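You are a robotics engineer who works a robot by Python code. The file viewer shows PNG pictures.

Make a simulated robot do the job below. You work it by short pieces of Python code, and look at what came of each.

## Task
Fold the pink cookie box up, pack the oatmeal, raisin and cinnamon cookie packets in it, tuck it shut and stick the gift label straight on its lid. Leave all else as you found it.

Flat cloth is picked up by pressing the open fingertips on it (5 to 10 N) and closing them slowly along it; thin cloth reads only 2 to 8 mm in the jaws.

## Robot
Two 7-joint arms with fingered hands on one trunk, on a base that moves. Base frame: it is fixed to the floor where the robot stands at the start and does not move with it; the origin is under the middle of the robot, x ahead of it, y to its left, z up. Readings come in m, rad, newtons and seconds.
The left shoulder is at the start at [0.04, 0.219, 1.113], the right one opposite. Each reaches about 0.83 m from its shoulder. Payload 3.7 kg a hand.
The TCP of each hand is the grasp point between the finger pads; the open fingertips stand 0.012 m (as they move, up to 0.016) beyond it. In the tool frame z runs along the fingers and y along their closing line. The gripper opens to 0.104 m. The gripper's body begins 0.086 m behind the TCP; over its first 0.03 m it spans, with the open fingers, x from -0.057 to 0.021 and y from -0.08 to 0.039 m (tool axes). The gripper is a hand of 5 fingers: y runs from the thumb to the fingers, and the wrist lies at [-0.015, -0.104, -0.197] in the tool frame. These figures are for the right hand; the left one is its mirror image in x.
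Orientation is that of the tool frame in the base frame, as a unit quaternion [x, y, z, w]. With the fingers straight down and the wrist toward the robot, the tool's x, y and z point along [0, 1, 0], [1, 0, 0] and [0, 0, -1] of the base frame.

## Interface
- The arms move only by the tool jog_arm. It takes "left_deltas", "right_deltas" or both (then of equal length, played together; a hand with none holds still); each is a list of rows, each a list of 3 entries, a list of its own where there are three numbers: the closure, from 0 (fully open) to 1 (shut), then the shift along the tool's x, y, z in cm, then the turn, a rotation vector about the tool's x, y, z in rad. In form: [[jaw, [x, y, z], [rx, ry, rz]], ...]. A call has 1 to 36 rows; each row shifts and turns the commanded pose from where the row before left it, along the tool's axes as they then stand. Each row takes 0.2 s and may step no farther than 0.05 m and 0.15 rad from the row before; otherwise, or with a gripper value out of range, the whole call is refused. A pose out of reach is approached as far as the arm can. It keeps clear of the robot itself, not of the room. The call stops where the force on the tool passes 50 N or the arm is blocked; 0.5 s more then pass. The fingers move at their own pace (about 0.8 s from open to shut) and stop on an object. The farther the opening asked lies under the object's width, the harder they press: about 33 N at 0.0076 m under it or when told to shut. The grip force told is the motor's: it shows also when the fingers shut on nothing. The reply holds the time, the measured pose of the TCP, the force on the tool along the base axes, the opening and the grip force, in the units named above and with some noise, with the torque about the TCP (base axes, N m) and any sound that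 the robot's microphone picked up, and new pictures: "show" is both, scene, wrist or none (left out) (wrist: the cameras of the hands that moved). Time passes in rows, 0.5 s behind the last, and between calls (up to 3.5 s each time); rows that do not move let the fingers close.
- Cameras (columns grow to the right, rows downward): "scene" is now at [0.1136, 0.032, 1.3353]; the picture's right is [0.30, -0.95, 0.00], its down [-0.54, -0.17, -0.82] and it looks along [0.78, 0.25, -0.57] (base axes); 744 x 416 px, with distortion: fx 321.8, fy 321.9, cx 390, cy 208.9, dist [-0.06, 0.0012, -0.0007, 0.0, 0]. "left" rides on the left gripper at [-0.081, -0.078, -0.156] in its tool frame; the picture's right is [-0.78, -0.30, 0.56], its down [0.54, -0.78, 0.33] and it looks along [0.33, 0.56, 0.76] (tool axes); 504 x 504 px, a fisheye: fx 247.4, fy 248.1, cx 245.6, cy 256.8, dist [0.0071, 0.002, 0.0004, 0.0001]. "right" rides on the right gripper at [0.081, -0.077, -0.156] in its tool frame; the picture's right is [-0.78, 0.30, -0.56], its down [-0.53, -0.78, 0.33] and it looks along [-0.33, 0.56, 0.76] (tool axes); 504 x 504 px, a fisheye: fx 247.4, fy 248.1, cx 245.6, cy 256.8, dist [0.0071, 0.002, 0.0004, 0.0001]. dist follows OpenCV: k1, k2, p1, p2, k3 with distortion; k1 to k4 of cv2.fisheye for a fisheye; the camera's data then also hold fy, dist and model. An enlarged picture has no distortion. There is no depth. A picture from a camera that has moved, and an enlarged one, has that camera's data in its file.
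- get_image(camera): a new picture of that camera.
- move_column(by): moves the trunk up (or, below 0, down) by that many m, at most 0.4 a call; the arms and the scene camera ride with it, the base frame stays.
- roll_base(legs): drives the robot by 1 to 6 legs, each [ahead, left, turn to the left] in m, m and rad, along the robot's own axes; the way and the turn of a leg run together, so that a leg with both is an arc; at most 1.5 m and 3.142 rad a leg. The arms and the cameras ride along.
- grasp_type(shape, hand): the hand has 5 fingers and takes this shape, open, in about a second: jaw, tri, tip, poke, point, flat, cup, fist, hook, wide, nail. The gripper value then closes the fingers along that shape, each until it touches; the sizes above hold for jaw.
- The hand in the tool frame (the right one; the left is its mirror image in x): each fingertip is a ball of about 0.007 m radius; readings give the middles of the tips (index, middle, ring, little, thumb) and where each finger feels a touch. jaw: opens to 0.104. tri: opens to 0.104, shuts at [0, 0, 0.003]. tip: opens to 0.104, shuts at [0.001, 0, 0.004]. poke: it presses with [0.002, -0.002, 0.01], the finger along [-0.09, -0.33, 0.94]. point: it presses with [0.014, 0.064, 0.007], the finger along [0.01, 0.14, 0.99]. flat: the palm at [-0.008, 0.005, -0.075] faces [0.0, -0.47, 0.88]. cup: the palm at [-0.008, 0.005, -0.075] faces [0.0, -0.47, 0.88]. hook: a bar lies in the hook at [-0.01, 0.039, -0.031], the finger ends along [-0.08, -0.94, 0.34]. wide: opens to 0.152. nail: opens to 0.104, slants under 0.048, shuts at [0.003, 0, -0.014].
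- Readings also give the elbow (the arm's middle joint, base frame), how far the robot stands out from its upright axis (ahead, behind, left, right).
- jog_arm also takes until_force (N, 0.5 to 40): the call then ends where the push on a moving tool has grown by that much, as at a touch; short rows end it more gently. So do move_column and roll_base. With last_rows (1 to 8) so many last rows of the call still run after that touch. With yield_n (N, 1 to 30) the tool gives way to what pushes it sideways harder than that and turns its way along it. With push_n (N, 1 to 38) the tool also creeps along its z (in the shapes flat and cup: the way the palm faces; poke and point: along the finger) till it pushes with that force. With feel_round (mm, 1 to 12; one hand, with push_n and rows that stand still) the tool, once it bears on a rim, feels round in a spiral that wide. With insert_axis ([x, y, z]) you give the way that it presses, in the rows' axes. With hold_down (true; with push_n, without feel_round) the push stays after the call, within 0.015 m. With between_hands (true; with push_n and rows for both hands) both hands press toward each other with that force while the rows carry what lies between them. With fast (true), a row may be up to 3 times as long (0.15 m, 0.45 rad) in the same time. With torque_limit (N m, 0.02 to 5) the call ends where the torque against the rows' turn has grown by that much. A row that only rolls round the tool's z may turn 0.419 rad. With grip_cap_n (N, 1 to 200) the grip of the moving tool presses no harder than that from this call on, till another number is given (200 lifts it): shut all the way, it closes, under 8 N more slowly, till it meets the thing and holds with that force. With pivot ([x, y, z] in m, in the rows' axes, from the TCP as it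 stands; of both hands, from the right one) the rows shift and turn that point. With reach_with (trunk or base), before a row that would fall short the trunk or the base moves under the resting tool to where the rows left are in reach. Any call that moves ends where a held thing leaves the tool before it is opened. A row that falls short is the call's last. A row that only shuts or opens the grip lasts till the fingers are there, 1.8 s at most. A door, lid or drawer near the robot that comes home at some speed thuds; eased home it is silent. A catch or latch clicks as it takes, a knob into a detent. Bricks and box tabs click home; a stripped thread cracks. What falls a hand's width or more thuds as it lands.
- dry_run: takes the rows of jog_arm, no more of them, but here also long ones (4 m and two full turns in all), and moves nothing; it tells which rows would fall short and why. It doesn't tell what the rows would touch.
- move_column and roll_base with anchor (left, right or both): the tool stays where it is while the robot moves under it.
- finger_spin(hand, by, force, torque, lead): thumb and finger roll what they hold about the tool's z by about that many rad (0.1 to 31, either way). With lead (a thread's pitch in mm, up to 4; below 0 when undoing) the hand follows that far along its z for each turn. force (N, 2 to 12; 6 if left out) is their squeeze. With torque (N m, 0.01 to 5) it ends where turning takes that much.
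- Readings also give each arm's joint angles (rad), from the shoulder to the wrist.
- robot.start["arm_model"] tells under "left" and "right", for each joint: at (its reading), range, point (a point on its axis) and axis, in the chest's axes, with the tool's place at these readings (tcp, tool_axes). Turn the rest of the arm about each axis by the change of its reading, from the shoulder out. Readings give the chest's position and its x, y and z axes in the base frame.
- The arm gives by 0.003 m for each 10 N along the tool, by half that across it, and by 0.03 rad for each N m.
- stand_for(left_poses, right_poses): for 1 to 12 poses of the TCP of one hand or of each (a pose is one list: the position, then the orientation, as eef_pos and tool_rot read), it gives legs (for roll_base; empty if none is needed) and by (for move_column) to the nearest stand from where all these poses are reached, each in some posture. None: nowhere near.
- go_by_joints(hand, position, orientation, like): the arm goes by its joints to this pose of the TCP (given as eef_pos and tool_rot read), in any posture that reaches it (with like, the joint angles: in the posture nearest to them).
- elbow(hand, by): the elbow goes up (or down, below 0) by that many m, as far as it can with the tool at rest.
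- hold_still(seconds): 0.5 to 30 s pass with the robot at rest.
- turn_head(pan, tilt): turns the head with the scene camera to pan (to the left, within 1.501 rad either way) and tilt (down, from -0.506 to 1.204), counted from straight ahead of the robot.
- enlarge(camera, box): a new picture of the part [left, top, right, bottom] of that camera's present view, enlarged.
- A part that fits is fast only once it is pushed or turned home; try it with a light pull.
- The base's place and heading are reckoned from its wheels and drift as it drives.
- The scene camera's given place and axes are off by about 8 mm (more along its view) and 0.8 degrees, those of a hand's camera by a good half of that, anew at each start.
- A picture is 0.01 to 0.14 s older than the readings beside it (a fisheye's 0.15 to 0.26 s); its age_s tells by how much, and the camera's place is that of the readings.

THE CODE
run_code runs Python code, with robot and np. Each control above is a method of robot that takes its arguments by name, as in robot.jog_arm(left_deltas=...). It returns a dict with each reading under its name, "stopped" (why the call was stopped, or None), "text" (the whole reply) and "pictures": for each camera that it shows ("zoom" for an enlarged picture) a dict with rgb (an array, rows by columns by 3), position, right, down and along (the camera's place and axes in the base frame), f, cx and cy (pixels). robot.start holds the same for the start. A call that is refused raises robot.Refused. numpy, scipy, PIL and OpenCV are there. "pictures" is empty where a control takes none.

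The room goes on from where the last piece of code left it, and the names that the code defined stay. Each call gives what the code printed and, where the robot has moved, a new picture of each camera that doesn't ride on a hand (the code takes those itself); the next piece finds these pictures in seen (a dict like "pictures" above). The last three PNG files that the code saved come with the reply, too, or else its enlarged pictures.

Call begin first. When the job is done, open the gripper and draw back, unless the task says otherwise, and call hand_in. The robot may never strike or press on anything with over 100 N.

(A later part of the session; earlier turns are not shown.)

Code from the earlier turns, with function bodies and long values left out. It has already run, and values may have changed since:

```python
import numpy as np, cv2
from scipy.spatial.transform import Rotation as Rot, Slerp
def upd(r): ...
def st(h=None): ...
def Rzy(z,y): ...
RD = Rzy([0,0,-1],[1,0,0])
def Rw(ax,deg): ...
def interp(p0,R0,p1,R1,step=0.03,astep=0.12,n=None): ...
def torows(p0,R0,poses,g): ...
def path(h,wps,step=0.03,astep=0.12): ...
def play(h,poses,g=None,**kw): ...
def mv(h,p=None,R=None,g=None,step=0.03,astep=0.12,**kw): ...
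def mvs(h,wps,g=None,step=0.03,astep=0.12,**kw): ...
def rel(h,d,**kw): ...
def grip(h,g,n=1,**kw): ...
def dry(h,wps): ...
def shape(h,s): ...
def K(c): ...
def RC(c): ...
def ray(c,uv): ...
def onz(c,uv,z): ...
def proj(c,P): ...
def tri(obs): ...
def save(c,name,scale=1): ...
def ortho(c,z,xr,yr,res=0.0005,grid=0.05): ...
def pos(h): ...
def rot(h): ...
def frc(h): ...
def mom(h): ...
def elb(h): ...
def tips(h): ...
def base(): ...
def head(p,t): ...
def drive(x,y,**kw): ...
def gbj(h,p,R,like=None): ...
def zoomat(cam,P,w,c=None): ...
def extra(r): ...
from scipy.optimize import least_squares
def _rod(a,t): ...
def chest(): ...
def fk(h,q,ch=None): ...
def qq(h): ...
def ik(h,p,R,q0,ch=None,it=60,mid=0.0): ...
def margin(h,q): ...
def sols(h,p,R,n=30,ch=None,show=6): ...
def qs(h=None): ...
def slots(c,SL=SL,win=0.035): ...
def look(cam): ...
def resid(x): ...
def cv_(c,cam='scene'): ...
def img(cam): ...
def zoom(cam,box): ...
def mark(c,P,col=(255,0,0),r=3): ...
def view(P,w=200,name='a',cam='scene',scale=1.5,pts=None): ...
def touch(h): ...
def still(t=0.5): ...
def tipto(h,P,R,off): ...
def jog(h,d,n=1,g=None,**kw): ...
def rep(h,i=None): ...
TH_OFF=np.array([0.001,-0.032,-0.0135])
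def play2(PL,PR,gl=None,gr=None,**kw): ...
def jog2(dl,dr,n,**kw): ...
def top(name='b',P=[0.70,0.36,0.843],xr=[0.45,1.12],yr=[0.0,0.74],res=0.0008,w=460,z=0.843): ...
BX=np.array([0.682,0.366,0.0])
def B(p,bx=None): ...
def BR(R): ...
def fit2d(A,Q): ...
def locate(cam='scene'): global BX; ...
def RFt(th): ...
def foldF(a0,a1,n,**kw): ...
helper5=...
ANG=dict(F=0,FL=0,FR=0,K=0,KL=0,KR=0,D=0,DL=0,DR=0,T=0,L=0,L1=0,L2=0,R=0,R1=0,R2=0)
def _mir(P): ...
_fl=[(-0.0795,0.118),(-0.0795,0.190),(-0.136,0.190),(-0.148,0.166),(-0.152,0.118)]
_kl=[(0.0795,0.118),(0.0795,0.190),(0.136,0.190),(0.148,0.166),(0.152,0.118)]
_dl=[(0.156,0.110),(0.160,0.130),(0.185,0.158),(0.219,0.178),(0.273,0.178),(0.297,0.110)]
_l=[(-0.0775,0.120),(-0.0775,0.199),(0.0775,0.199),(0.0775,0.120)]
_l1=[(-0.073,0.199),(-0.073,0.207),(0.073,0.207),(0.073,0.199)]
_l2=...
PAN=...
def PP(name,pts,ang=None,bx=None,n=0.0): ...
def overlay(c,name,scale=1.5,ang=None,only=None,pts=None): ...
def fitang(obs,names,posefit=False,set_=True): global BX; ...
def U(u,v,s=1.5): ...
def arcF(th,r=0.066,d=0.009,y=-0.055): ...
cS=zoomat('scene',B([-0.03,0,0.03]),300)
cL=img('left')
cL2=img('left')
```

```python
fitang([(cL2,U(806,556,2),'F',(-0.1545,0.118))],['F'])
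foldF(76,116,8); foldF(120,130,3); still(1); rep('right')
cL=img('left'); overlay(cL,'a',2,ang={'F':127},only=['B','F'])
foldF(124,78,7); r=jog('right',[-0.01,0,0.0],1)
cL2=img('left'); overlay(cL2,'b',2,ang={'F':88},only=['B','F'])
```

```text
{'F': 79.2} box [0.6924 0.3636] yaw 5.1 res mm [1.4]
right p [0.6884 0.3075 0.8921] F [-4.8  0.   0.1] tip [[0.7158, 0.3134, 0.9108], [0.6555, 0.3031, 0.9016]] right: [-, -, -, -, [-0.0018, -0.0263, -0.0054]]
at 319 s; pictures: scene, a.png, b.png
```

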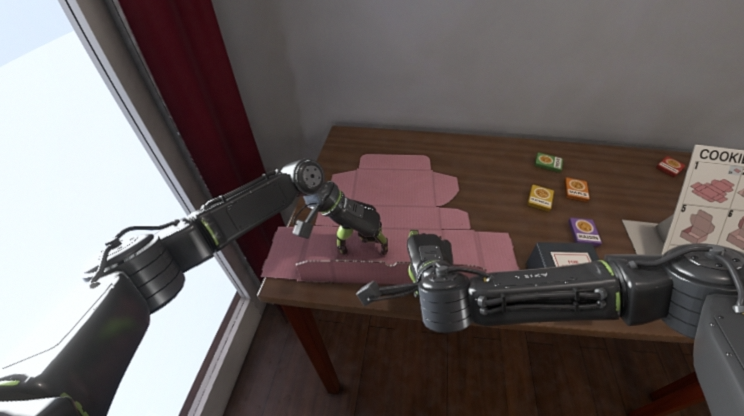

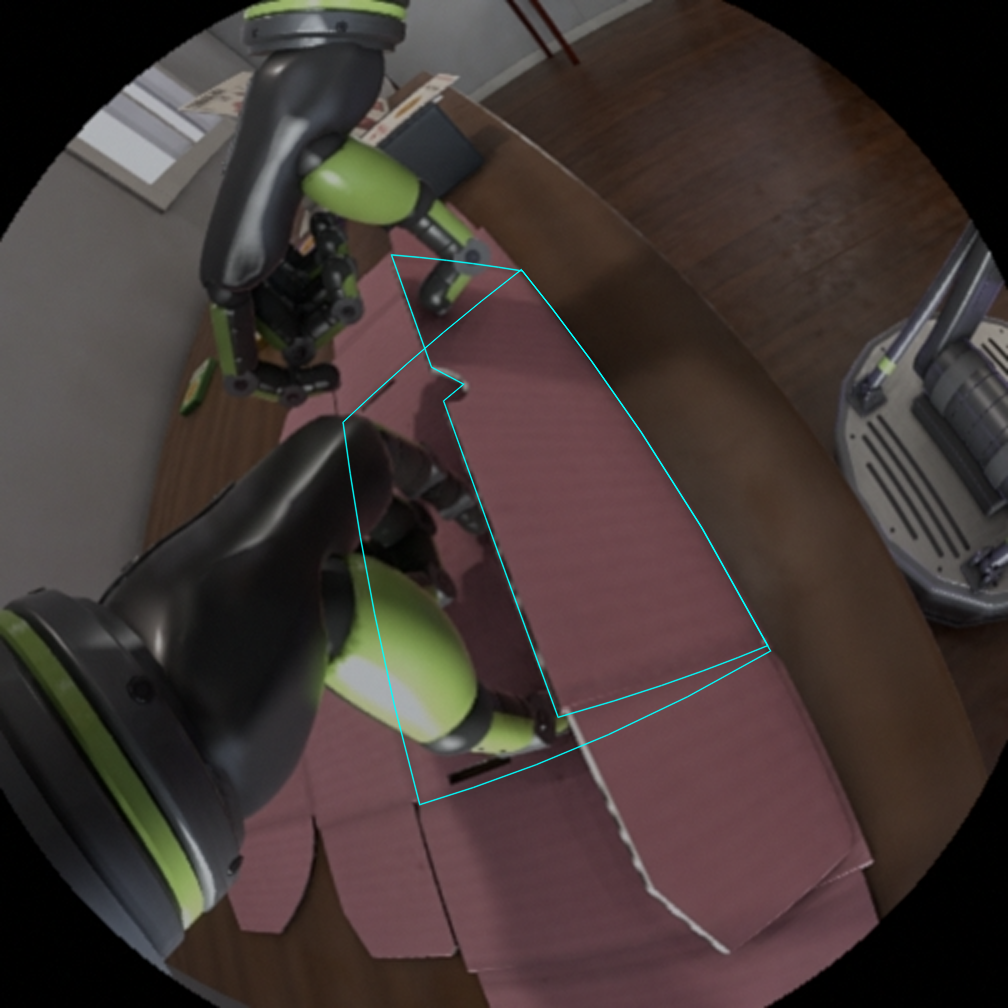

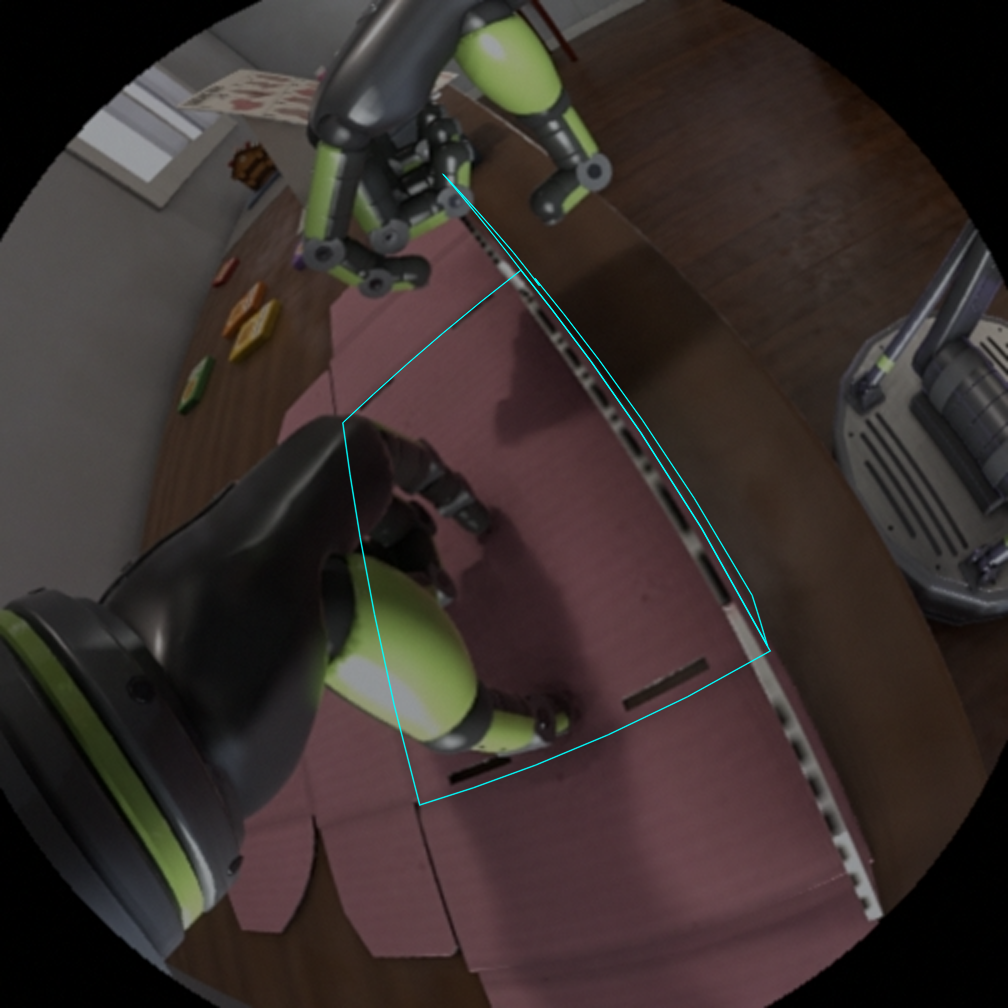

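```python
fitang([(cL2,U(731,606,2),'F',(-0.1545,0.118)),(cL2,U(875,917,2),'FL',(-0.148,0.166))],['F'])
r=jog('right',[0,0,0.08],4)
shape('right','point'); grip('right',0.0)
PT={'right':np.array([0.014,0.063,0.0]),'left':np.array([-0.014,0.063,0.0])}
def earpt(side,front,a,r=0.055,d=0.0095,z=0.035):
    s=1 if side=='L' else -1; f=-1 if front else 1; t=np.radians(a)
    u=np.array([-f*np.sin(t),s*np.cos(t),0]); n=np.array([-f*np.cos(t),-s*np.sin(t),0])
    return B(np.array([f*0.0765,s*0.118,z])+r*u-d*n)
def earposeF(h,a,**kw):
    s=1 if h=='left' else -1
    R=BR(Rw('z',-s*(15+0.65*max(a,0)))*RD)
    return (tipto(h,earpt('L' if s>0 else 'R',True,a,**kw),R,PT[h]),R)
p,R=earposeF('right',-15)
print(dry('right',[(p+[0,0,0.08],R),(p,R)]+[earposeF('right',a) for a in (30,60,90,124)]).split('\n')[0])
r=mvs('right',[(p+[0,0,0.08],R),(p,R)]); rep('right',0)
r=play('right',[earposeF('right',a) for a in np.linspace(-8,90,15)]); rep('right',0)
cL=img('left'); overlay(cL,'a',2,ang={'FR':90},only=['B','F','FR'])
```

```text
{'F': 90.6} box [0.6924 0.3636] yaw 5.1 res mm [ 0.5 14.1]
every row is in reach
right p [0.5486 0.1495 0.8761] F [0.6 0.5 0. ] tip [0.6031 0.1842 0.8762] 
right p [0.6838 0.1689 0.8781] F [ 0.2 -1.  -0.8] tip [0.6829 0.2335 0.8787] right: [[0.0199, 0.069, -0.0034], -, -, -, -]
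at 329 s; pictures: scene, a.png
```

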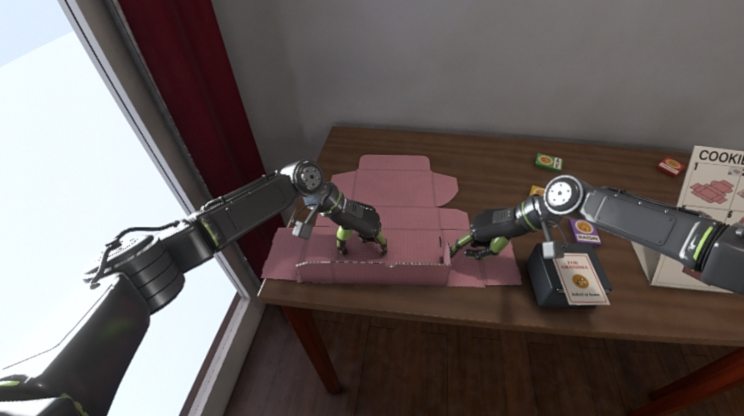

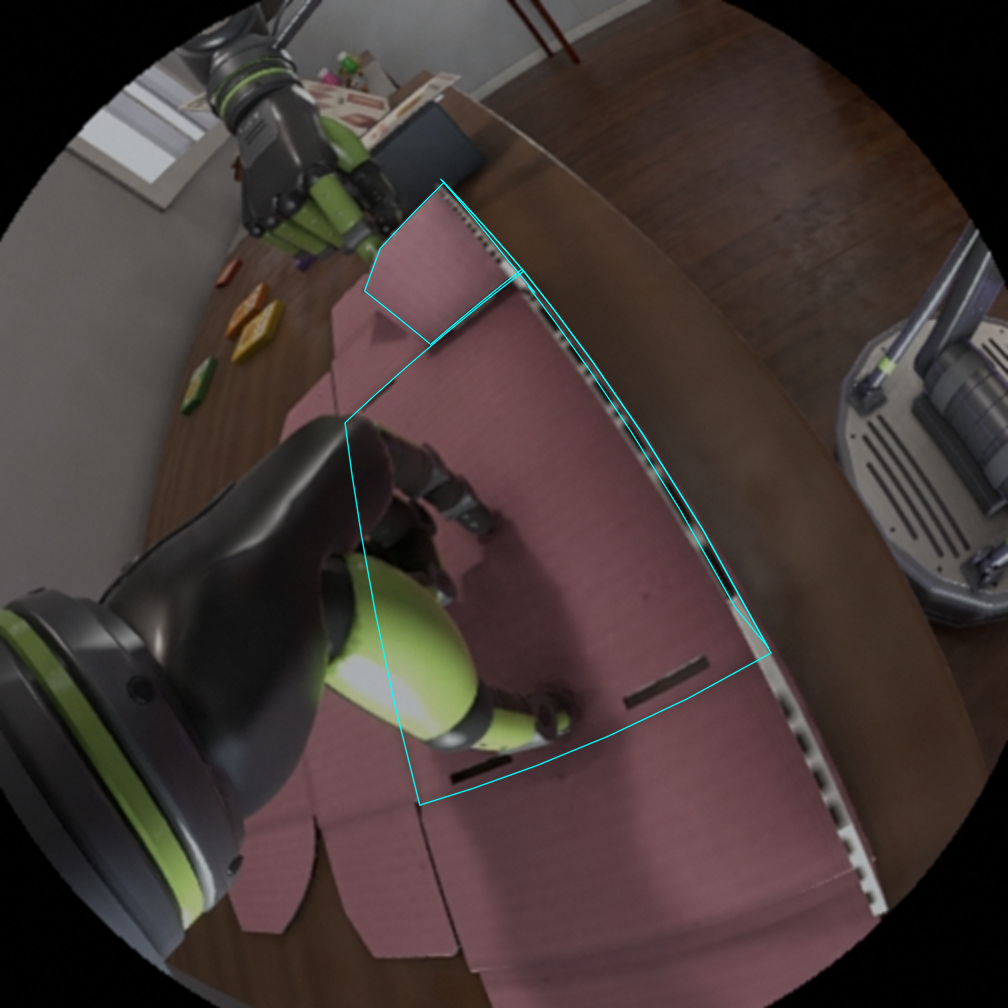

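```python
r=play('right',[earposeF('right',a) for a in np.linspace(95,118,5)]); still(0.5); rep('right',0)
r=play('right',[earposeF('right',a) for a in np.linspace(112,66,7)]); rep('right',0)
cS=zoomat('scene',B([-0.04,-0.1,0.03]),130); overlay(cS,'a',ang={'FR':85},only=['B','F','FR'])
cR=img('right'); overlay(cR,'b',2,ang={'FR':85},only=['B','F','FR'])
```

```text
right p [0.6996 0.2013 0.879 ] F [ 0.7 -1.2  0. ] tip [0.6785 0.2623 0.8789] right: [[0.0194, 0.0684, -0.003], -, -, -, -]
right p [0.6602 0.1513 0.8767] F [ 0.7 -0.5 -0.5] tip [0.6763 0.2139 0.8773]
at 333 s; pictures: scene, a.png, b.png
```

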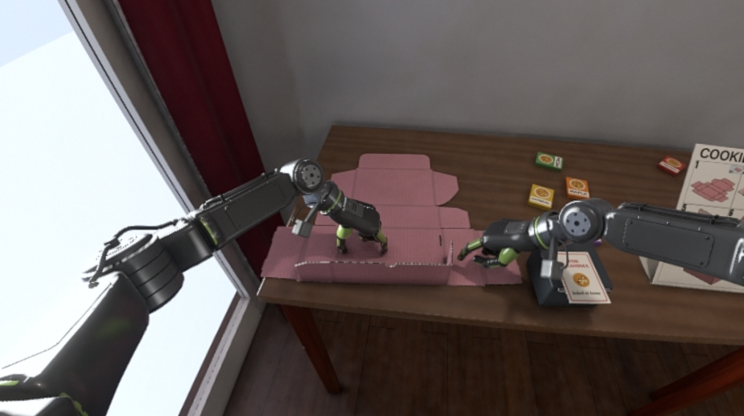

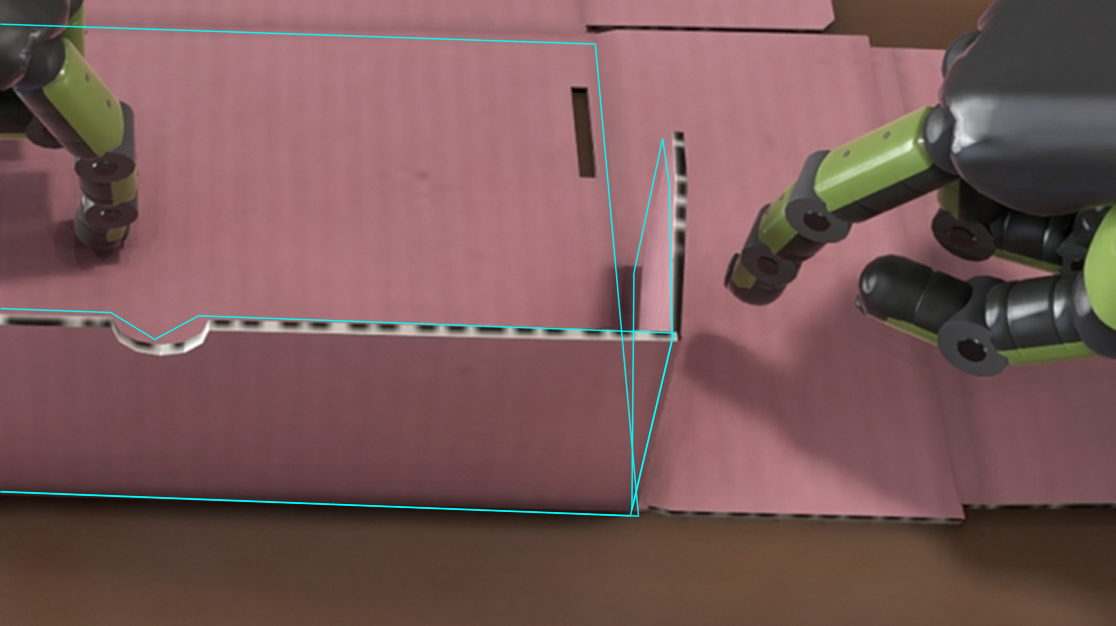

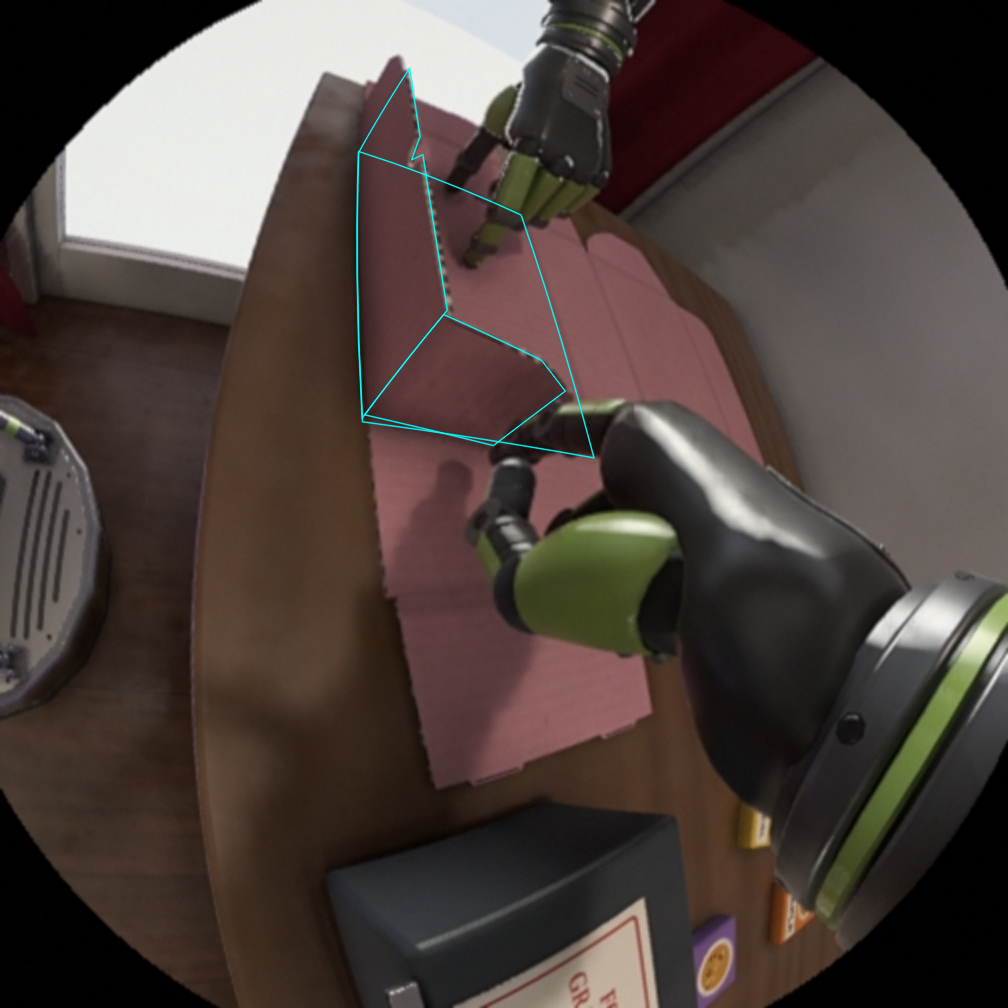

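```python
ANG['FR']=83
r=jog('right',[0,0,0.10],5)
r=jog('left',[0,0,0.13],6)
shape('right','tip'); grip('right',0.3); shape('left','point'); grip('left',0.0)
p,R=earposeF('left',-15)
print(dry('left',[(p+[0,0,0.10],R),(p,R)]+[earposeF('left',a) for a in (30,60,90,124)]).split('\n')[0])
r=mv('left',p+[0,0,0.10],R)
locate()
RRs=BR(Rw('z',80)*RD); P=B([0.03,-0.035,0.011])
print(dry('right',[(P+[0,0,0.12],RRs),(P,RRs)]).split('\n')[0])
r=mvs('right',[(P+[0,0,0.12],RRs),(P+[0,0,0.008],RRs)])
r=grip('right',0.3,n=8,push_n=16,hold_down=True); rep('right'); qs()
p,R=earposeF('left',-15); r=mv('left',p,R)
r=play('left',[earposeF('left',a) for a in np.linspace(-8,118,20)]); still(0.5); rep('left',0)
r=play('left',[earposeF('left',a) for a in np.linspace(112,66,7)]); rep('left',0)
cS=zoomat('scene',B([-0.02,0.0,0.03]),230); overlay(cS,'a',ang={'FL':84},only=['B','F','FR','FL'])
cR=img('right'); overlay(cR,'b',2,ang={'FL':84},only=['B','F','FR','FL'])
```

```text
every row is in reach
slots not found []
every row is in reach
right p [0.7274 0.3309 0.8548] F [ 0.5  0.9 14.2] tip [[0.7303, 0.3687, 0.8506], [0.7241, 0.2948, 0.851]] right: [[0.0037, 0.042, 0.012], -, -, -, [0.0037, -0.0394, 0.011]]
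left [ 0.946  1.314 -1.164  2.443  0.778 -1.178  1.014] elbow [0.2577 0.8271 1.1856]
right [ 1.278  0.113 -1.67   0.689  2.1   -0.895 -1.15 ] elbow [0.4942 0.0726 1.1462]
left p [0.6703 0.5267 0.8779] F [-0.6  1.   0.5] tip [0.6605 0.4626 0.8783] left: [[-0.0196, 0.0693, -0.0029], -, -, -, -]
left p [0.6222 0.5666 0.8781] F [-0.2  0.4 -0.3] tip [0.6482 0.509  0.8785]
at 359 s; pictures: scene, a.png, b.png
```

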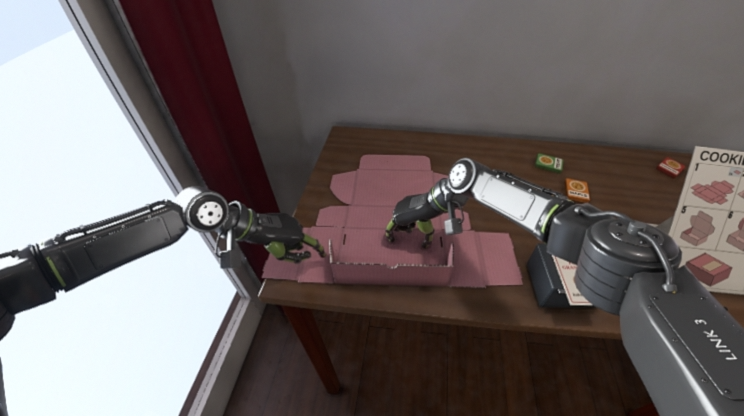

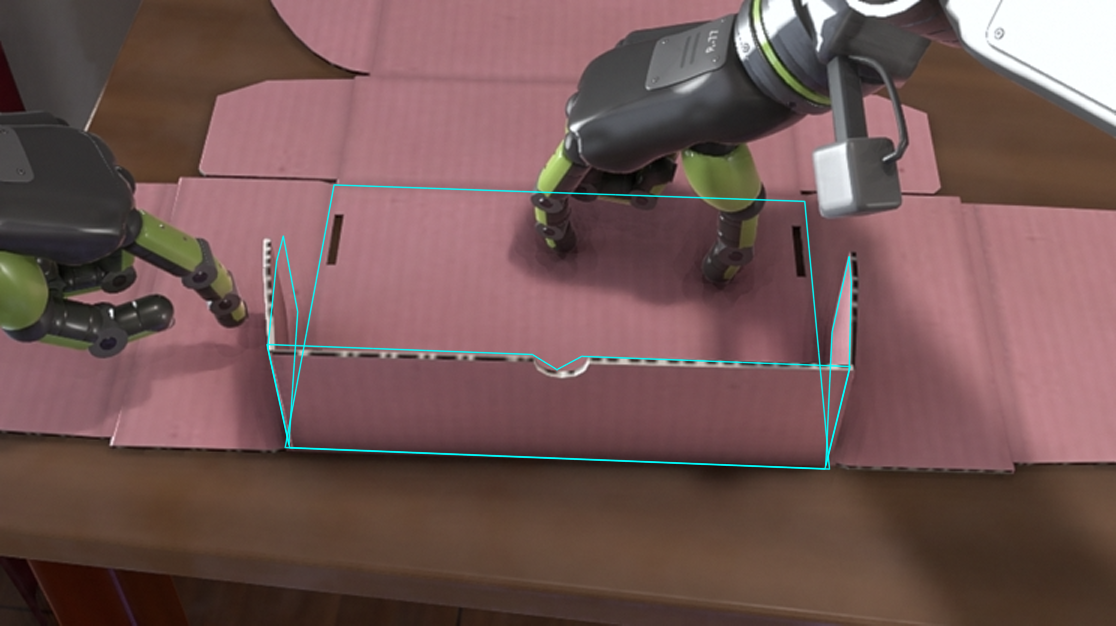

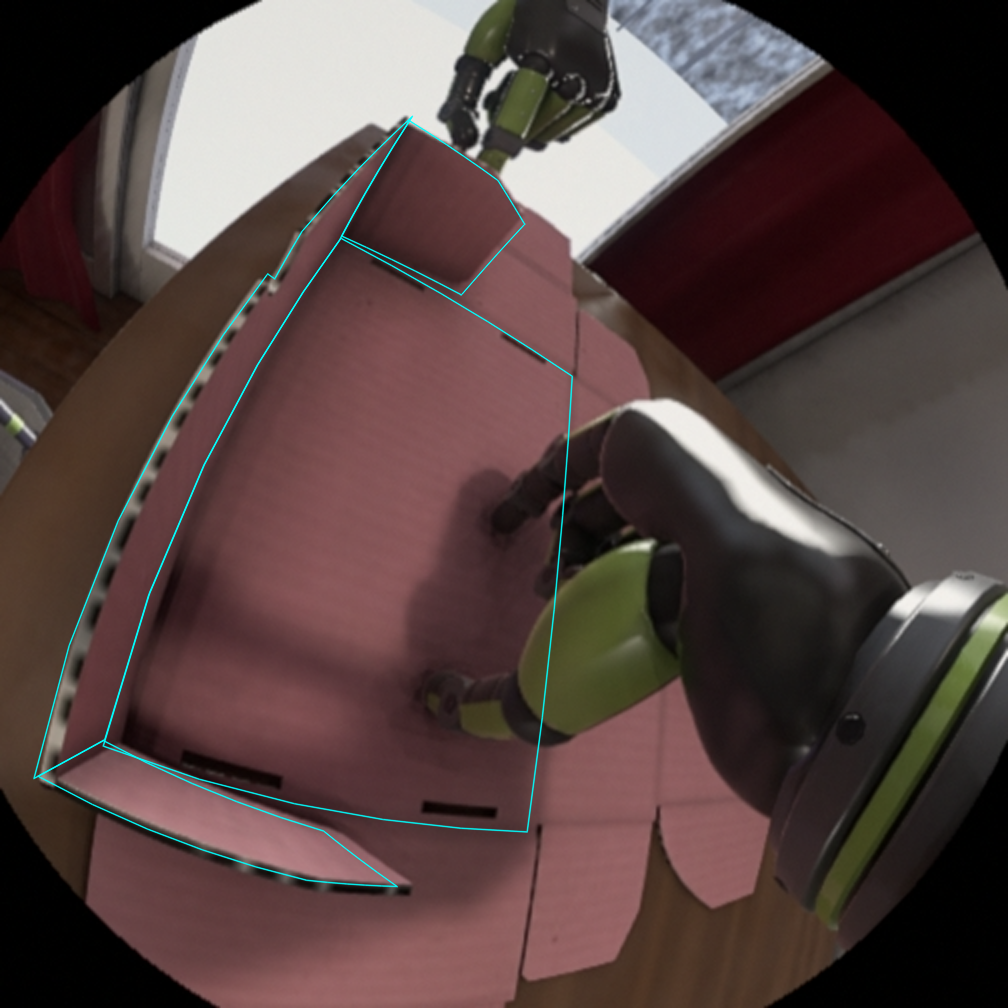

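```python
ANG['FL']=78
fitang([(cS,U(335,239),'B',(0.0405,0.1143)),(cS,U(799,251),'B',(0.0405,-0.1143)),(cS,U(1014,470),'R',(-0.0775,-0.199)),(cS,U(111,445),'L',(-0.0775,0.199)),(cS,U(850,368),'F',(-0.1545,-0.118)),(cS,U(270,351),'F',(-0.1545,0.118)),(cS,U(267,240),'FL',(-0.136,0.19)),(cS,U(854,254),'FR',(-0.136,-0.19))],['F','FL','FR'],True)
r=jog('right',[0,0,0.14],7); r=mv('right',[0.62,0.12,1.03],Rw('z',50)*RD)
r=jog('left',[0,0,0.10],5)
shape('left','jaw'); grip('left',0.55)
R=BR(RD); P=PP('F',(-0.1545+0.02,0.035)); print(P)
print(dry('left',[(P+[0,0,0.07],R),(P,R),(P+[0,0.1,0],R)]).split('\n')[0])
r=mvs('left',[(P+[0,0,0.07],R),(P,R)]); rep('left')
r=grip('left',1.0,n=2,grip_cap_n=15); rep('left'); st('left')
save(img('left'),'a',1.6); save(img('right'),'b',1.6)
```

```text
{'F': 88.2, 'FL': 78.4, 'FR': 82.0} box [0.6936 0.3631] yaw 5.8 res mm [0.7 1.  0.5 0.4 1.5 0.4 0.9 0.9]
[0.6121 0.39   0.8995]
every row is in reach
left p [0.6149 0.3899 0.8984] F [0.  0.8 0.3] tip [[0.6449, 0.3871, 0.8942], [0.5836, 0.3863, 0.8951]] 
left p [0.6148 0.3896 0.8982] F [ 0.1 -0.8  0.1] tip [[0.6204, 0.3839, 0.895], [0.6061, 0.388, 0.8946]] left: [[-0.006, 0.0005, 0.0042], [0.0103, -0.0006, 0.003], [0.0276, -0.0019, 0.0013], -, [-0.0001, -0.0035, 0.0016]]
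left p [0.6148 0.3896 0.8982] x [-0.1  1.  -0. ] y [1.   0.1  0.01] z [ 0.01 -0.   -1.  ] F [ 0.0835 -0.8019  0.1   ] gap 0.0002 gf 15.3 jaw
at 373 s; pictures: scene, a.png, b.png
```

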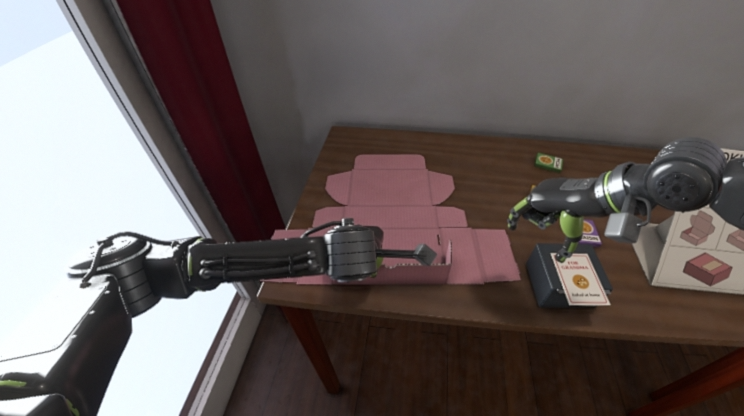

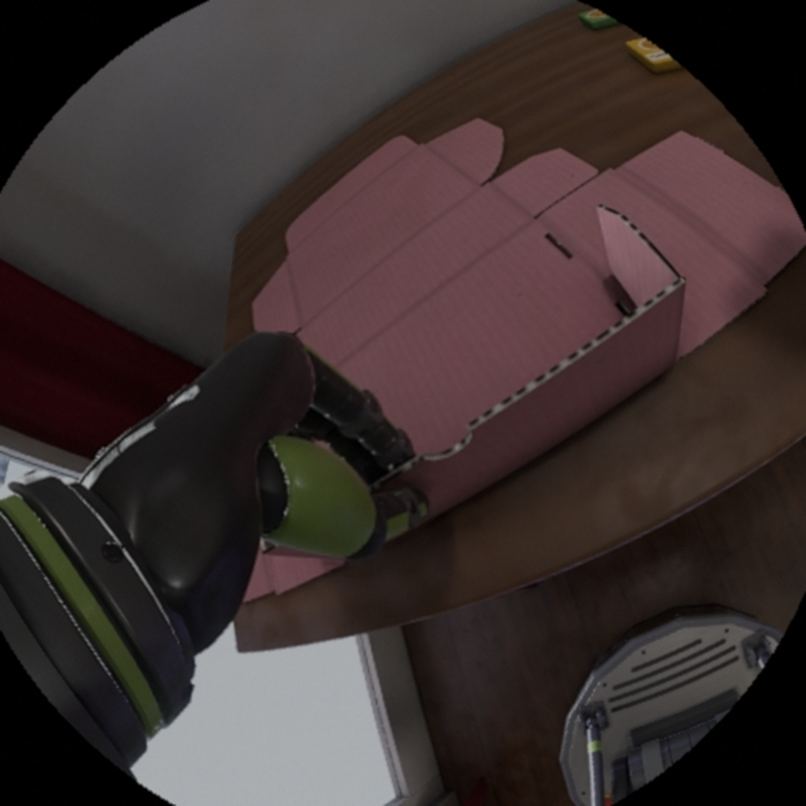

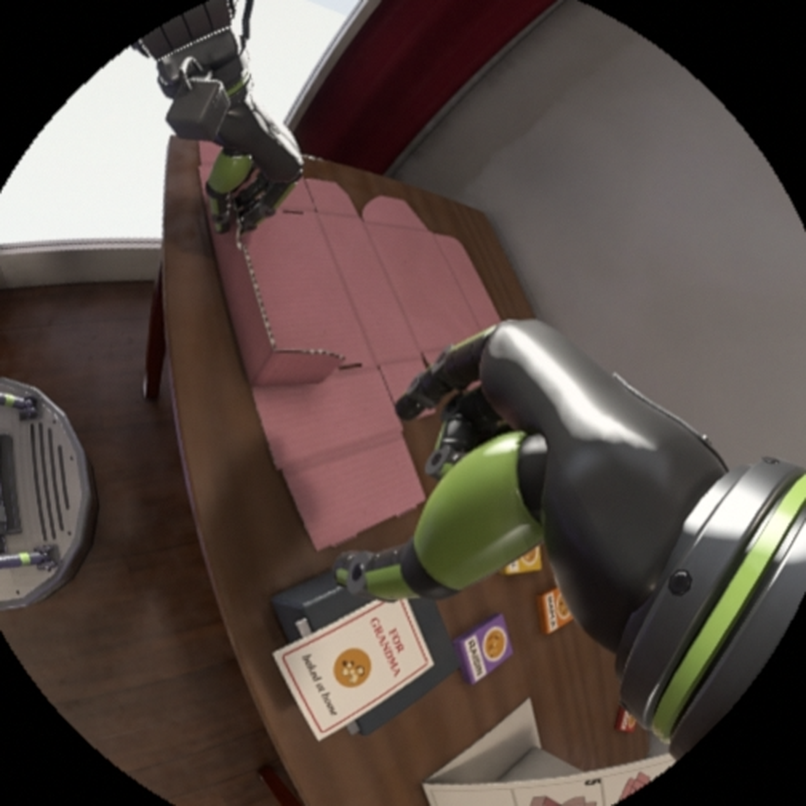

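```python
def lidfork(th,bx,ydepth,xf=0.205,lag=0.0):
    t=np.radians(th); Rb=Rot.from_rotvec([0,0,bx[2]])
    P=PP('D',(xf,ydepth),{'K':th,'D':0},bx)
    t2=np.radians(th+lag)
    R=Rb*Rzy([0,-1,0],[np.sin(t2),0,-np.cos(t2)])
    return P,R
ch0=chest()
for bx,db in [(np.array([0.70,0.40,np.radians(28)]),[0,0,0]),(np.array([0.70,0.40,np.radians(28)]),[0.05,0,-0.1]),(np.array([0.68,0.44,np.radians(15)]),[0.08,0,-0.1])]:
    ch=(ch0[0]+db,ch0[1]); print('box',bx,db)
    P,R=lidfork(0,bx,0.158,0.225); print(P)
    so=sols('left',P,R,n=14,ch=ch,show=3)
    for q in so[:2]:
        out=[]
        for th_ in range(0,131,10):
            P,R=lidfork(th_,bx,0.158 if th_<25 else 0.10,0.225 if th_<25 else 0.195)
            q,e=ik('left',P,R,q,ch,it=20,mid=0.1); pts=fk('left',q,ch)[2]
            if th_%30==0 or th_==130: print('   ',th_,q.round(2),'e %.3f'%e,'elb',pts[3].round(2),'wr',pts[5].round(2))
```

```text
box [0.7    0.4    0.4887] [0, 0, 0]
[0.8245 0.6451 0.8415]
box [0.7    0.4    0.4887] [0.05, 0, -0.1]
[0.8245 0.6451 0.8415]
[ 0.99  0.66 -0.72  0.52 -1.23  1.32 -1.61] m 0.48 elbow [0.45 0.71 1.01]
[ 1.15  0.73 -1.4   0.52 -0.64  1.2  -1.7 ] m 0.48 elbow [0.46 0.72 1.04]
[ 0.95  0.61 -0.44  0.52  1.65 -1.39  1.55] m 0.48 elbow [0.45 0.7  1.  ]
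    0 [ 0.99  0.67 -0.74  0.52 -1.21  1.32 -1.61] e 0.000 elb [0.45 0.71 1.01] wr [0.72 0.81 0.95]
    30 [ 0.73  0.92 -0.76  1.38 -1.38  0.71 -1.44] e 0.000 elb [0.37 0.77 1.  ] wr [0.66 0.72 0.98]
    60 [ 0.57  1.08 -0.77  1.74 -1.82  0.24 -1.32] e 0.000 elb [0.32 0.79 1.01] wr [0.59 0.68 0.98]
    90 [ 0.09  0.87 -0.3   1.92 -2.22  0.09 -1.63] e 0.000 elb [0.26 0.76 0.93] wr [0.54 0.65 0.94]
    120 [ 0.05  0.95 -0.55  1.89 -2.21 -0.49 -2.12] e 0.000 elb [0.25 0.77 0.95] wr [0.5  0.63 0.88]
    130 [ 0.1   0.96 -0.68  1.83 -2.28 -0.68 -2.21] e 0.000 elb [0.26 0.77 0.95] wr [0.5  0.63 0.85]
    0 [ 1.14  0.73 -1.37  0.52 -0.66  1.2  -1.7 ] e 0.000 elb [0.46 0.72 1.04] wr [0.72 0.81 0.95]
    30 [ 1.08  1.03 -1.34  1.38 -0.96  0.49 -1.6 ] e 0.000 elb [0.39 0.78 1.06] wr [0.66 0.72 0.98]
    60 [ 1.3   1.19 -1.74  1.74 -1.16 -0.1  -1.7 ] e 0.000 elb [0.36 0.81 1.1 ] wr [0.59 0.68 0.98]
    90 [ 1.11  1.24 -1.69  1.92 -1.29 -0.55 -2.13] e 0.000 elb [0.33 0.81 1.08] wr [0.54 0.65 0.95]
    120 [ 0.81  1.17 -1.56  1.89 -1.71 -0.91 -2.38] e 0.000 elb [0.33 0.8  1.04] wr [0.5  0.63 0.88]
    130 [ 0.72  1.13 -1.52  1.83 -1.86 -1.01 -2.45] e 0.000 elb [0.33 0.8  1.02] wr [0.5  0.63 0.85]
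box [0.68   0.44   0.2618] [0.08, 0, -0.1]
[0.8564 0.6509 0.8415]
at 373 s; pictures: none, as the robot has not moved
```

```python
def carry(h,target,n=20,dz=0.0,**kw):
    global BX
    p0,R0=pos(h),rot(h); b0=BX.copy(); target=np.array(target,float); out=[]
    for s in np.linspace(0,1,n+1)[1:]:
        b=b0+(target-b0)*s; Rz=Rot.from_rotvec([0,0,b[2]-b0[2]])
        out.append((Rz.apply(p0-[b0[0],b0[1],0])+[b[0],b[1],dz],Rz*R0))
    r=play(h,out,**kw); BX=target; return r
r=carry('left',[0.687,0.405,np.radians(28)],n=20,dz=0.001); rep('left')
cL=img('left'); overlay(cL,'a',2); cS=zoomat('scene',B([0.05,0,0]),400); overlay(cS,'b')
```

```text
left p [0.6039 0.3998 0.9008] F [-0.8  0.  -0.3] tip [[0.6108, 0.398, 0.8963], [0.5963, 0.3956, 0.8976]] left: [[-0.0048, 0.0, 0.0037], [0.0105, -0.0008, 0.0039], [0.0271, -0.0027, 0.0003], -, [-0.0008, -0.0028, 0.0032]]
at 378 s; pictures: scene, a.png, b.png
```

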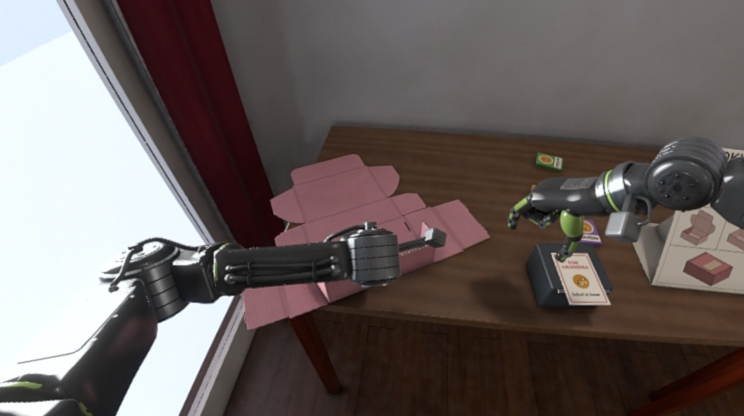

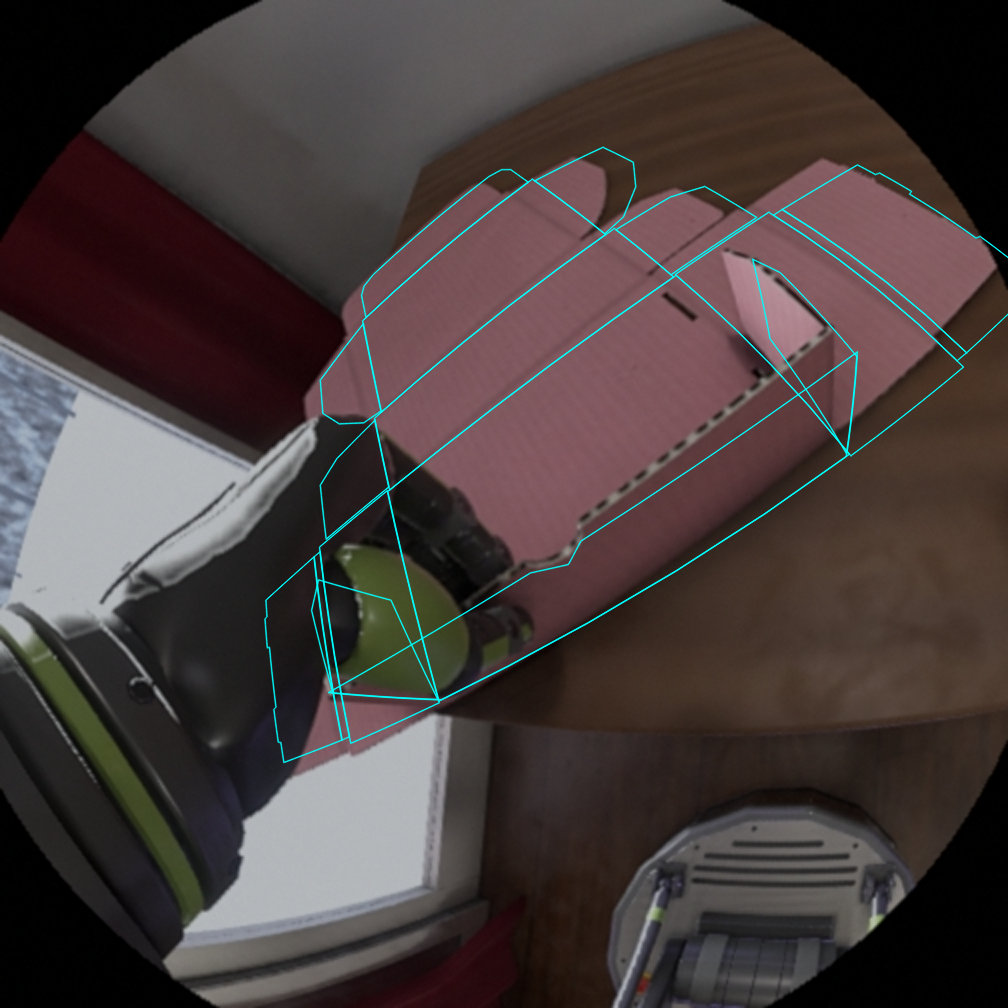

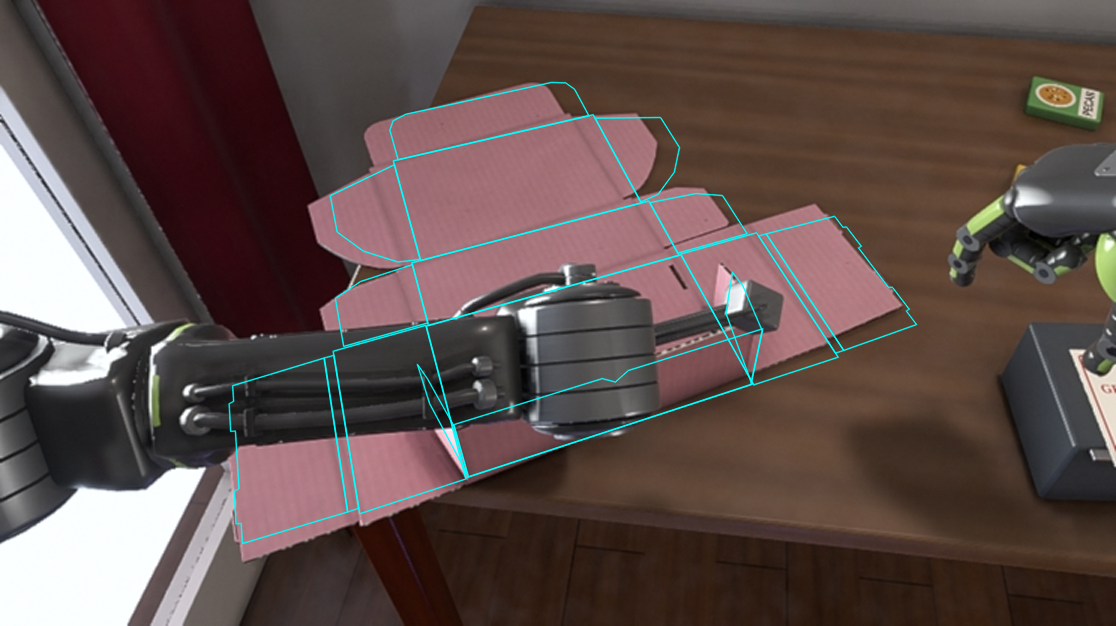

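```python
r=grip('left',0.55,n=2); r=jog('left',[0,0,0.10],5)
r=mv('left',[0.56,0.62,1.12],Rw('z',-50)*RD)
r=mv('right',[0.60,0.14,1.14],Rw('z',60)*RD)
r=drive(0.20,0.30); r=upd(robot.move_column(by=-0.09)); st(); qs()
head(0.2,0.85)
cS=zoomat('scene',B([0.03,0,0]),420); overlay(cS,'b')
```

```text
base [0.2051 0.3034 0.0216] None
left p [0.6181 0.6198 1.0322] x [ 0.77  0.64 -0.  ] y [ 0.64 -0.77  0.  ] z [-0. -0. -1.] F [-0.5058 -0.6513 -0.6   ] gap 0.0464 gf 0.0 jaw
right p [0.657  0.1452 1.0505] x [-0.87  0.5  -0.  ] y [ 0.5   0.87 -0.  ] z [-0. -0. -1.] F [ 0.6405 -0.2825 -0.1   ] gap 0.0729 gf 0.1 tip
left [ 1.403  1.382 -1.114  1.925  1.869 -1.248 -0.356] elbow [0.307  0.8335 1.1457]
right [ 2.039  1.018 -1.829  1.922  1.944 -0.988 -0.168] elbow [ 0.4202 -0.1716  1.226 ]
at 390 s; pictures: scene, b.png
```

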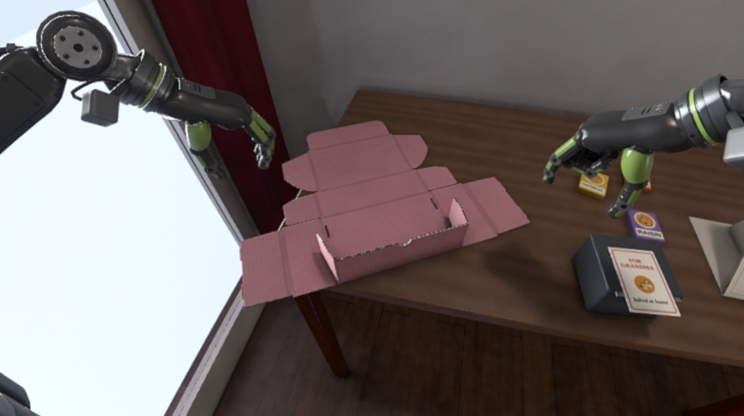

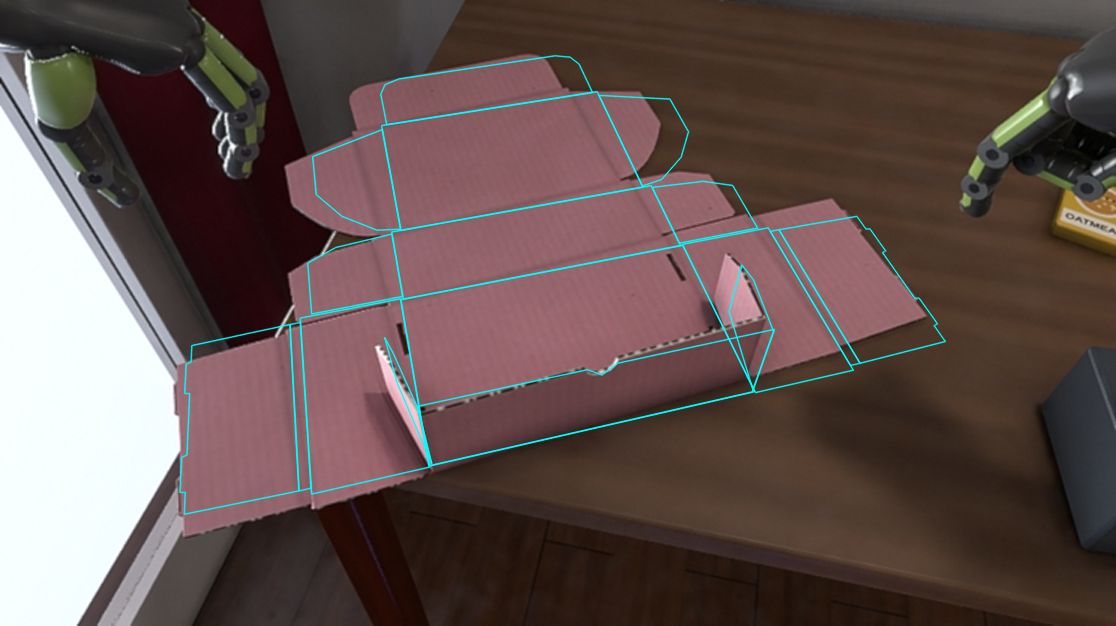

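```python
fitang([(cS,U(676,267),'B',(0.0405,-0.1143)),(cS,U(402,338),'B',(0.0405,0.1143)),(cS,U(927,318),'R2',(-0.071,-0.2805)),(cS,U(833,199),'R2',(0.071,-0.2805)),(cS,U(315,508),'L',(-0.0775,0.199)),(cS,U(764,319),'F',(-0.1545,-0.118)),(cS,U(422,413),'F',(-0.1545,0.118)),(cS,U(640,92),'DR',(0.273,-0.178))],['F'],True)
for nm,xy in (('DL',(0.219,0.178)),('DL',(0.273,0.178)),('DL',(0.19,0.16)),('D',(0.3035,0.11)),('D',(0.1545,0.11))): print(nm,xy,PP(nm,xy))
print(onz(cS,U(332,236),0.84),onz(cS,U(463,3),0.84),onz(cS,U(278,334),0.84))
P,R=lidfork(0,BX,0.21,0.235); print(P)
so=sols('left',P,R,n=20)
print(dry('left',[([0.68,0.68,1.0],Rw('z',-62)*RD),([0.74,0.69,0.92],R),(P,R)]))
```

```text
{'F': 86.6} box [0.6882 0.4118] yaw 32.2 res mm [0.7 1.4 0.9 1.  1.5 2.7 1.6 1. ]
DL (0.219, 0.178) [0.7789 0.679  0.8415]
DL (0.273, 0.178) [0.8246 0.7077 0.8415]
DL (0.19, 0.16) [0.7639 0.6483 0.8415]
D (0.3035, 0.11) [0.8866 0.6664 0.8415]
D (0.1545, 0.11) [0.7605 0.5871 0.8415]
[0.7525 0.63   0.84  ] [1.1393 0.637  0.84  ] [0.6441 0.6272 0.84  ]
[0.7754 0.7146 0.8415]
[ 0.78  0.85 -0.6   0.71 -1.18  1.31 -1.59] m 0.68 elbow [0.4  0.76 1.01]
[ 1.05  0.96 -1.38  0.71 -0.56  1.14 -1.74] m 0.68 elbow [0.4  0.77 1.06]
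[ 0.73  0.79 -0.38  0.71  1.78 -1.38  1.57] m 0.63 elbow [0.4  0.75 0.99]
[ 1.33  0.34  2.09  0.71  2.14  1.67 -2.25] m 0.34 elbow [0.52 0.65 1.07]
[ 1.2   0.29  1.75  0.71 -0.6  -1.77  1.  ] m 0.24 elbow [0.51 0.64 1.04]
[ 1.45  0.87 -2.47  0.71 -2.81 -1.11  1.08] m 0.05 elbow [0.44 0.76 1.11]
left hand would fall short: row 2, 3 (row 2: joint 7 at its end (1 is at the shoulder); short by 0.033 m and 1.012 rad; another posture of the arm reaches the last pose; with reach_with the robot looks for a place from which the rows are in reach)
left fingertips at the last pose, as now bent (base frame): [[0.427, 0.97, 0.813], [0.417, 0.956, 0.813], [0.405, 0.945, 0.812], [0.386, 0.94, 0.81], [0.422, 0.966, 0.875]]
at 390 s; pictures: scene
```

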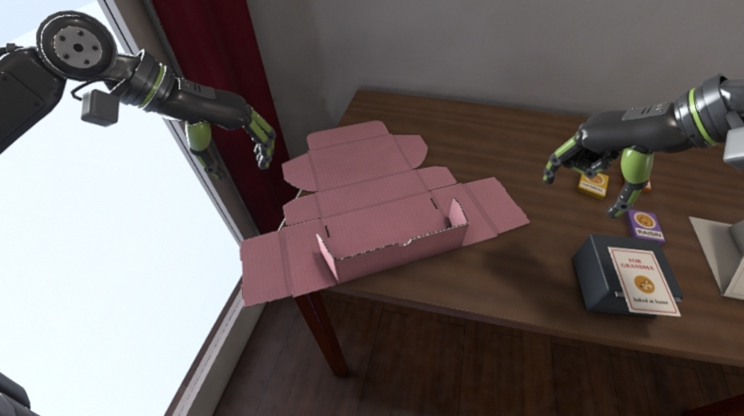

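```python
def simpath(h,poses,q=None,every=3,mid=0.1):
    q=qq(h) if q is None else q
    for i,(p,R) in enumerate(poses):
        q,e=ik(h,np.array(p),R,q,it=20,mid=mid)
        if i%every==0 or i==len(poses)-1 or e>0.002:
            pts=fk(h,q)[2]; print(i,q.round(2),'e %.3f'%e,'elb',pts[3].round(2),'wr',pts[5].round(2))
    return q
P0,R0=lidfork(0,BX,0.20,0.235); _,R90=lidfork(90,BX,0.2); _,R45=lidfork(45,BX,0.2)
wps=[([0.70,0.62,1.02],R90),([0.76,0.69,0.97],R45),(P0+[0,0,0.08],R0),(P0,R0)]
q=simpath('left',path('left',wps),every=4)
arc=[lidfork(t,BX,0.15 if t<25 else 0.105,0.235 if t<25 else 0.205) for t in (0,20,40,60,80,100,123)]
print(dry('left',wps+arc))
```

```text
0 [ 1.36  1.4  -1.1   1.88  1.93 -1.18 -0.35] e 0.000 elb [0.3  0.83 1.14] wr [0.56 0.73 1.22]
4 [ 1.14  1.49 -1.05  1.81  2.22 -0.9  -0.31] e 0.000 elb [0.27 0.84 1.14] wr [0.56 0.77 1.17]
8 [ 0.88  1.55 -1.    1.8   2.67 -0.58 -0.41] e 0.000 elb [0.26 0.84 1.14] wr [0.54 0.79 1.11]
12 [-0.14  1.16  0.15  1.87  2.24 -0.48  0.14] e 0.000 elb [0.23 0.81 1.03] wr [0.52 0.78 1.05]
16 [-0.18  1.01  0.1   1.97  1.77 -0.16  0.82] e 0.000 elb [0.22 0.79 0.98] wr [0.51 0.73 1.  ]
20 [ 0.02  1.12 -0.04  1.77  1.75 -0.41  1.29] e 0.000 elb [0.25 0.81 1.01] wr [0.54 0.77 1.02]
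24 [ 0.33  1.04 -0.16  1.48  1.76 -0.86  1.53] e 0.000 elb [0.3  0.79 1.  ] wr [0.59 0.82 1.04]
28 [ 0.6   0.94 -0.27  1.17  1.76 -1.24  1.74] e 0.000 elb [0.35 0.78 1.  ] wr [0.64 0.85 1.03]
32 [ 0.73  0.81 -0.36  0.82  1.76 -1.38  1.67] e 0.000 elb [0.39 0.75 1.  ] wr [0.66 0.87 0.97]
33 [ 0.73  0.77 -0.35  0.72  1.74 -1.37  1.59] e 0.000 elb [0.4  0.74 0.99] wr [0.66 0.87 0.95]
every row is in reach
left fingertips at the last pose, as now bent (base frame): [[0.395, 0.735, 0.972], [0.4, 0.743, 0.958], [0.402, 0.753, 0.945], [0.397, 0.768, 0.934], [0.367, 0.695, 0.933]]
at 390 s; pictures: scene
```

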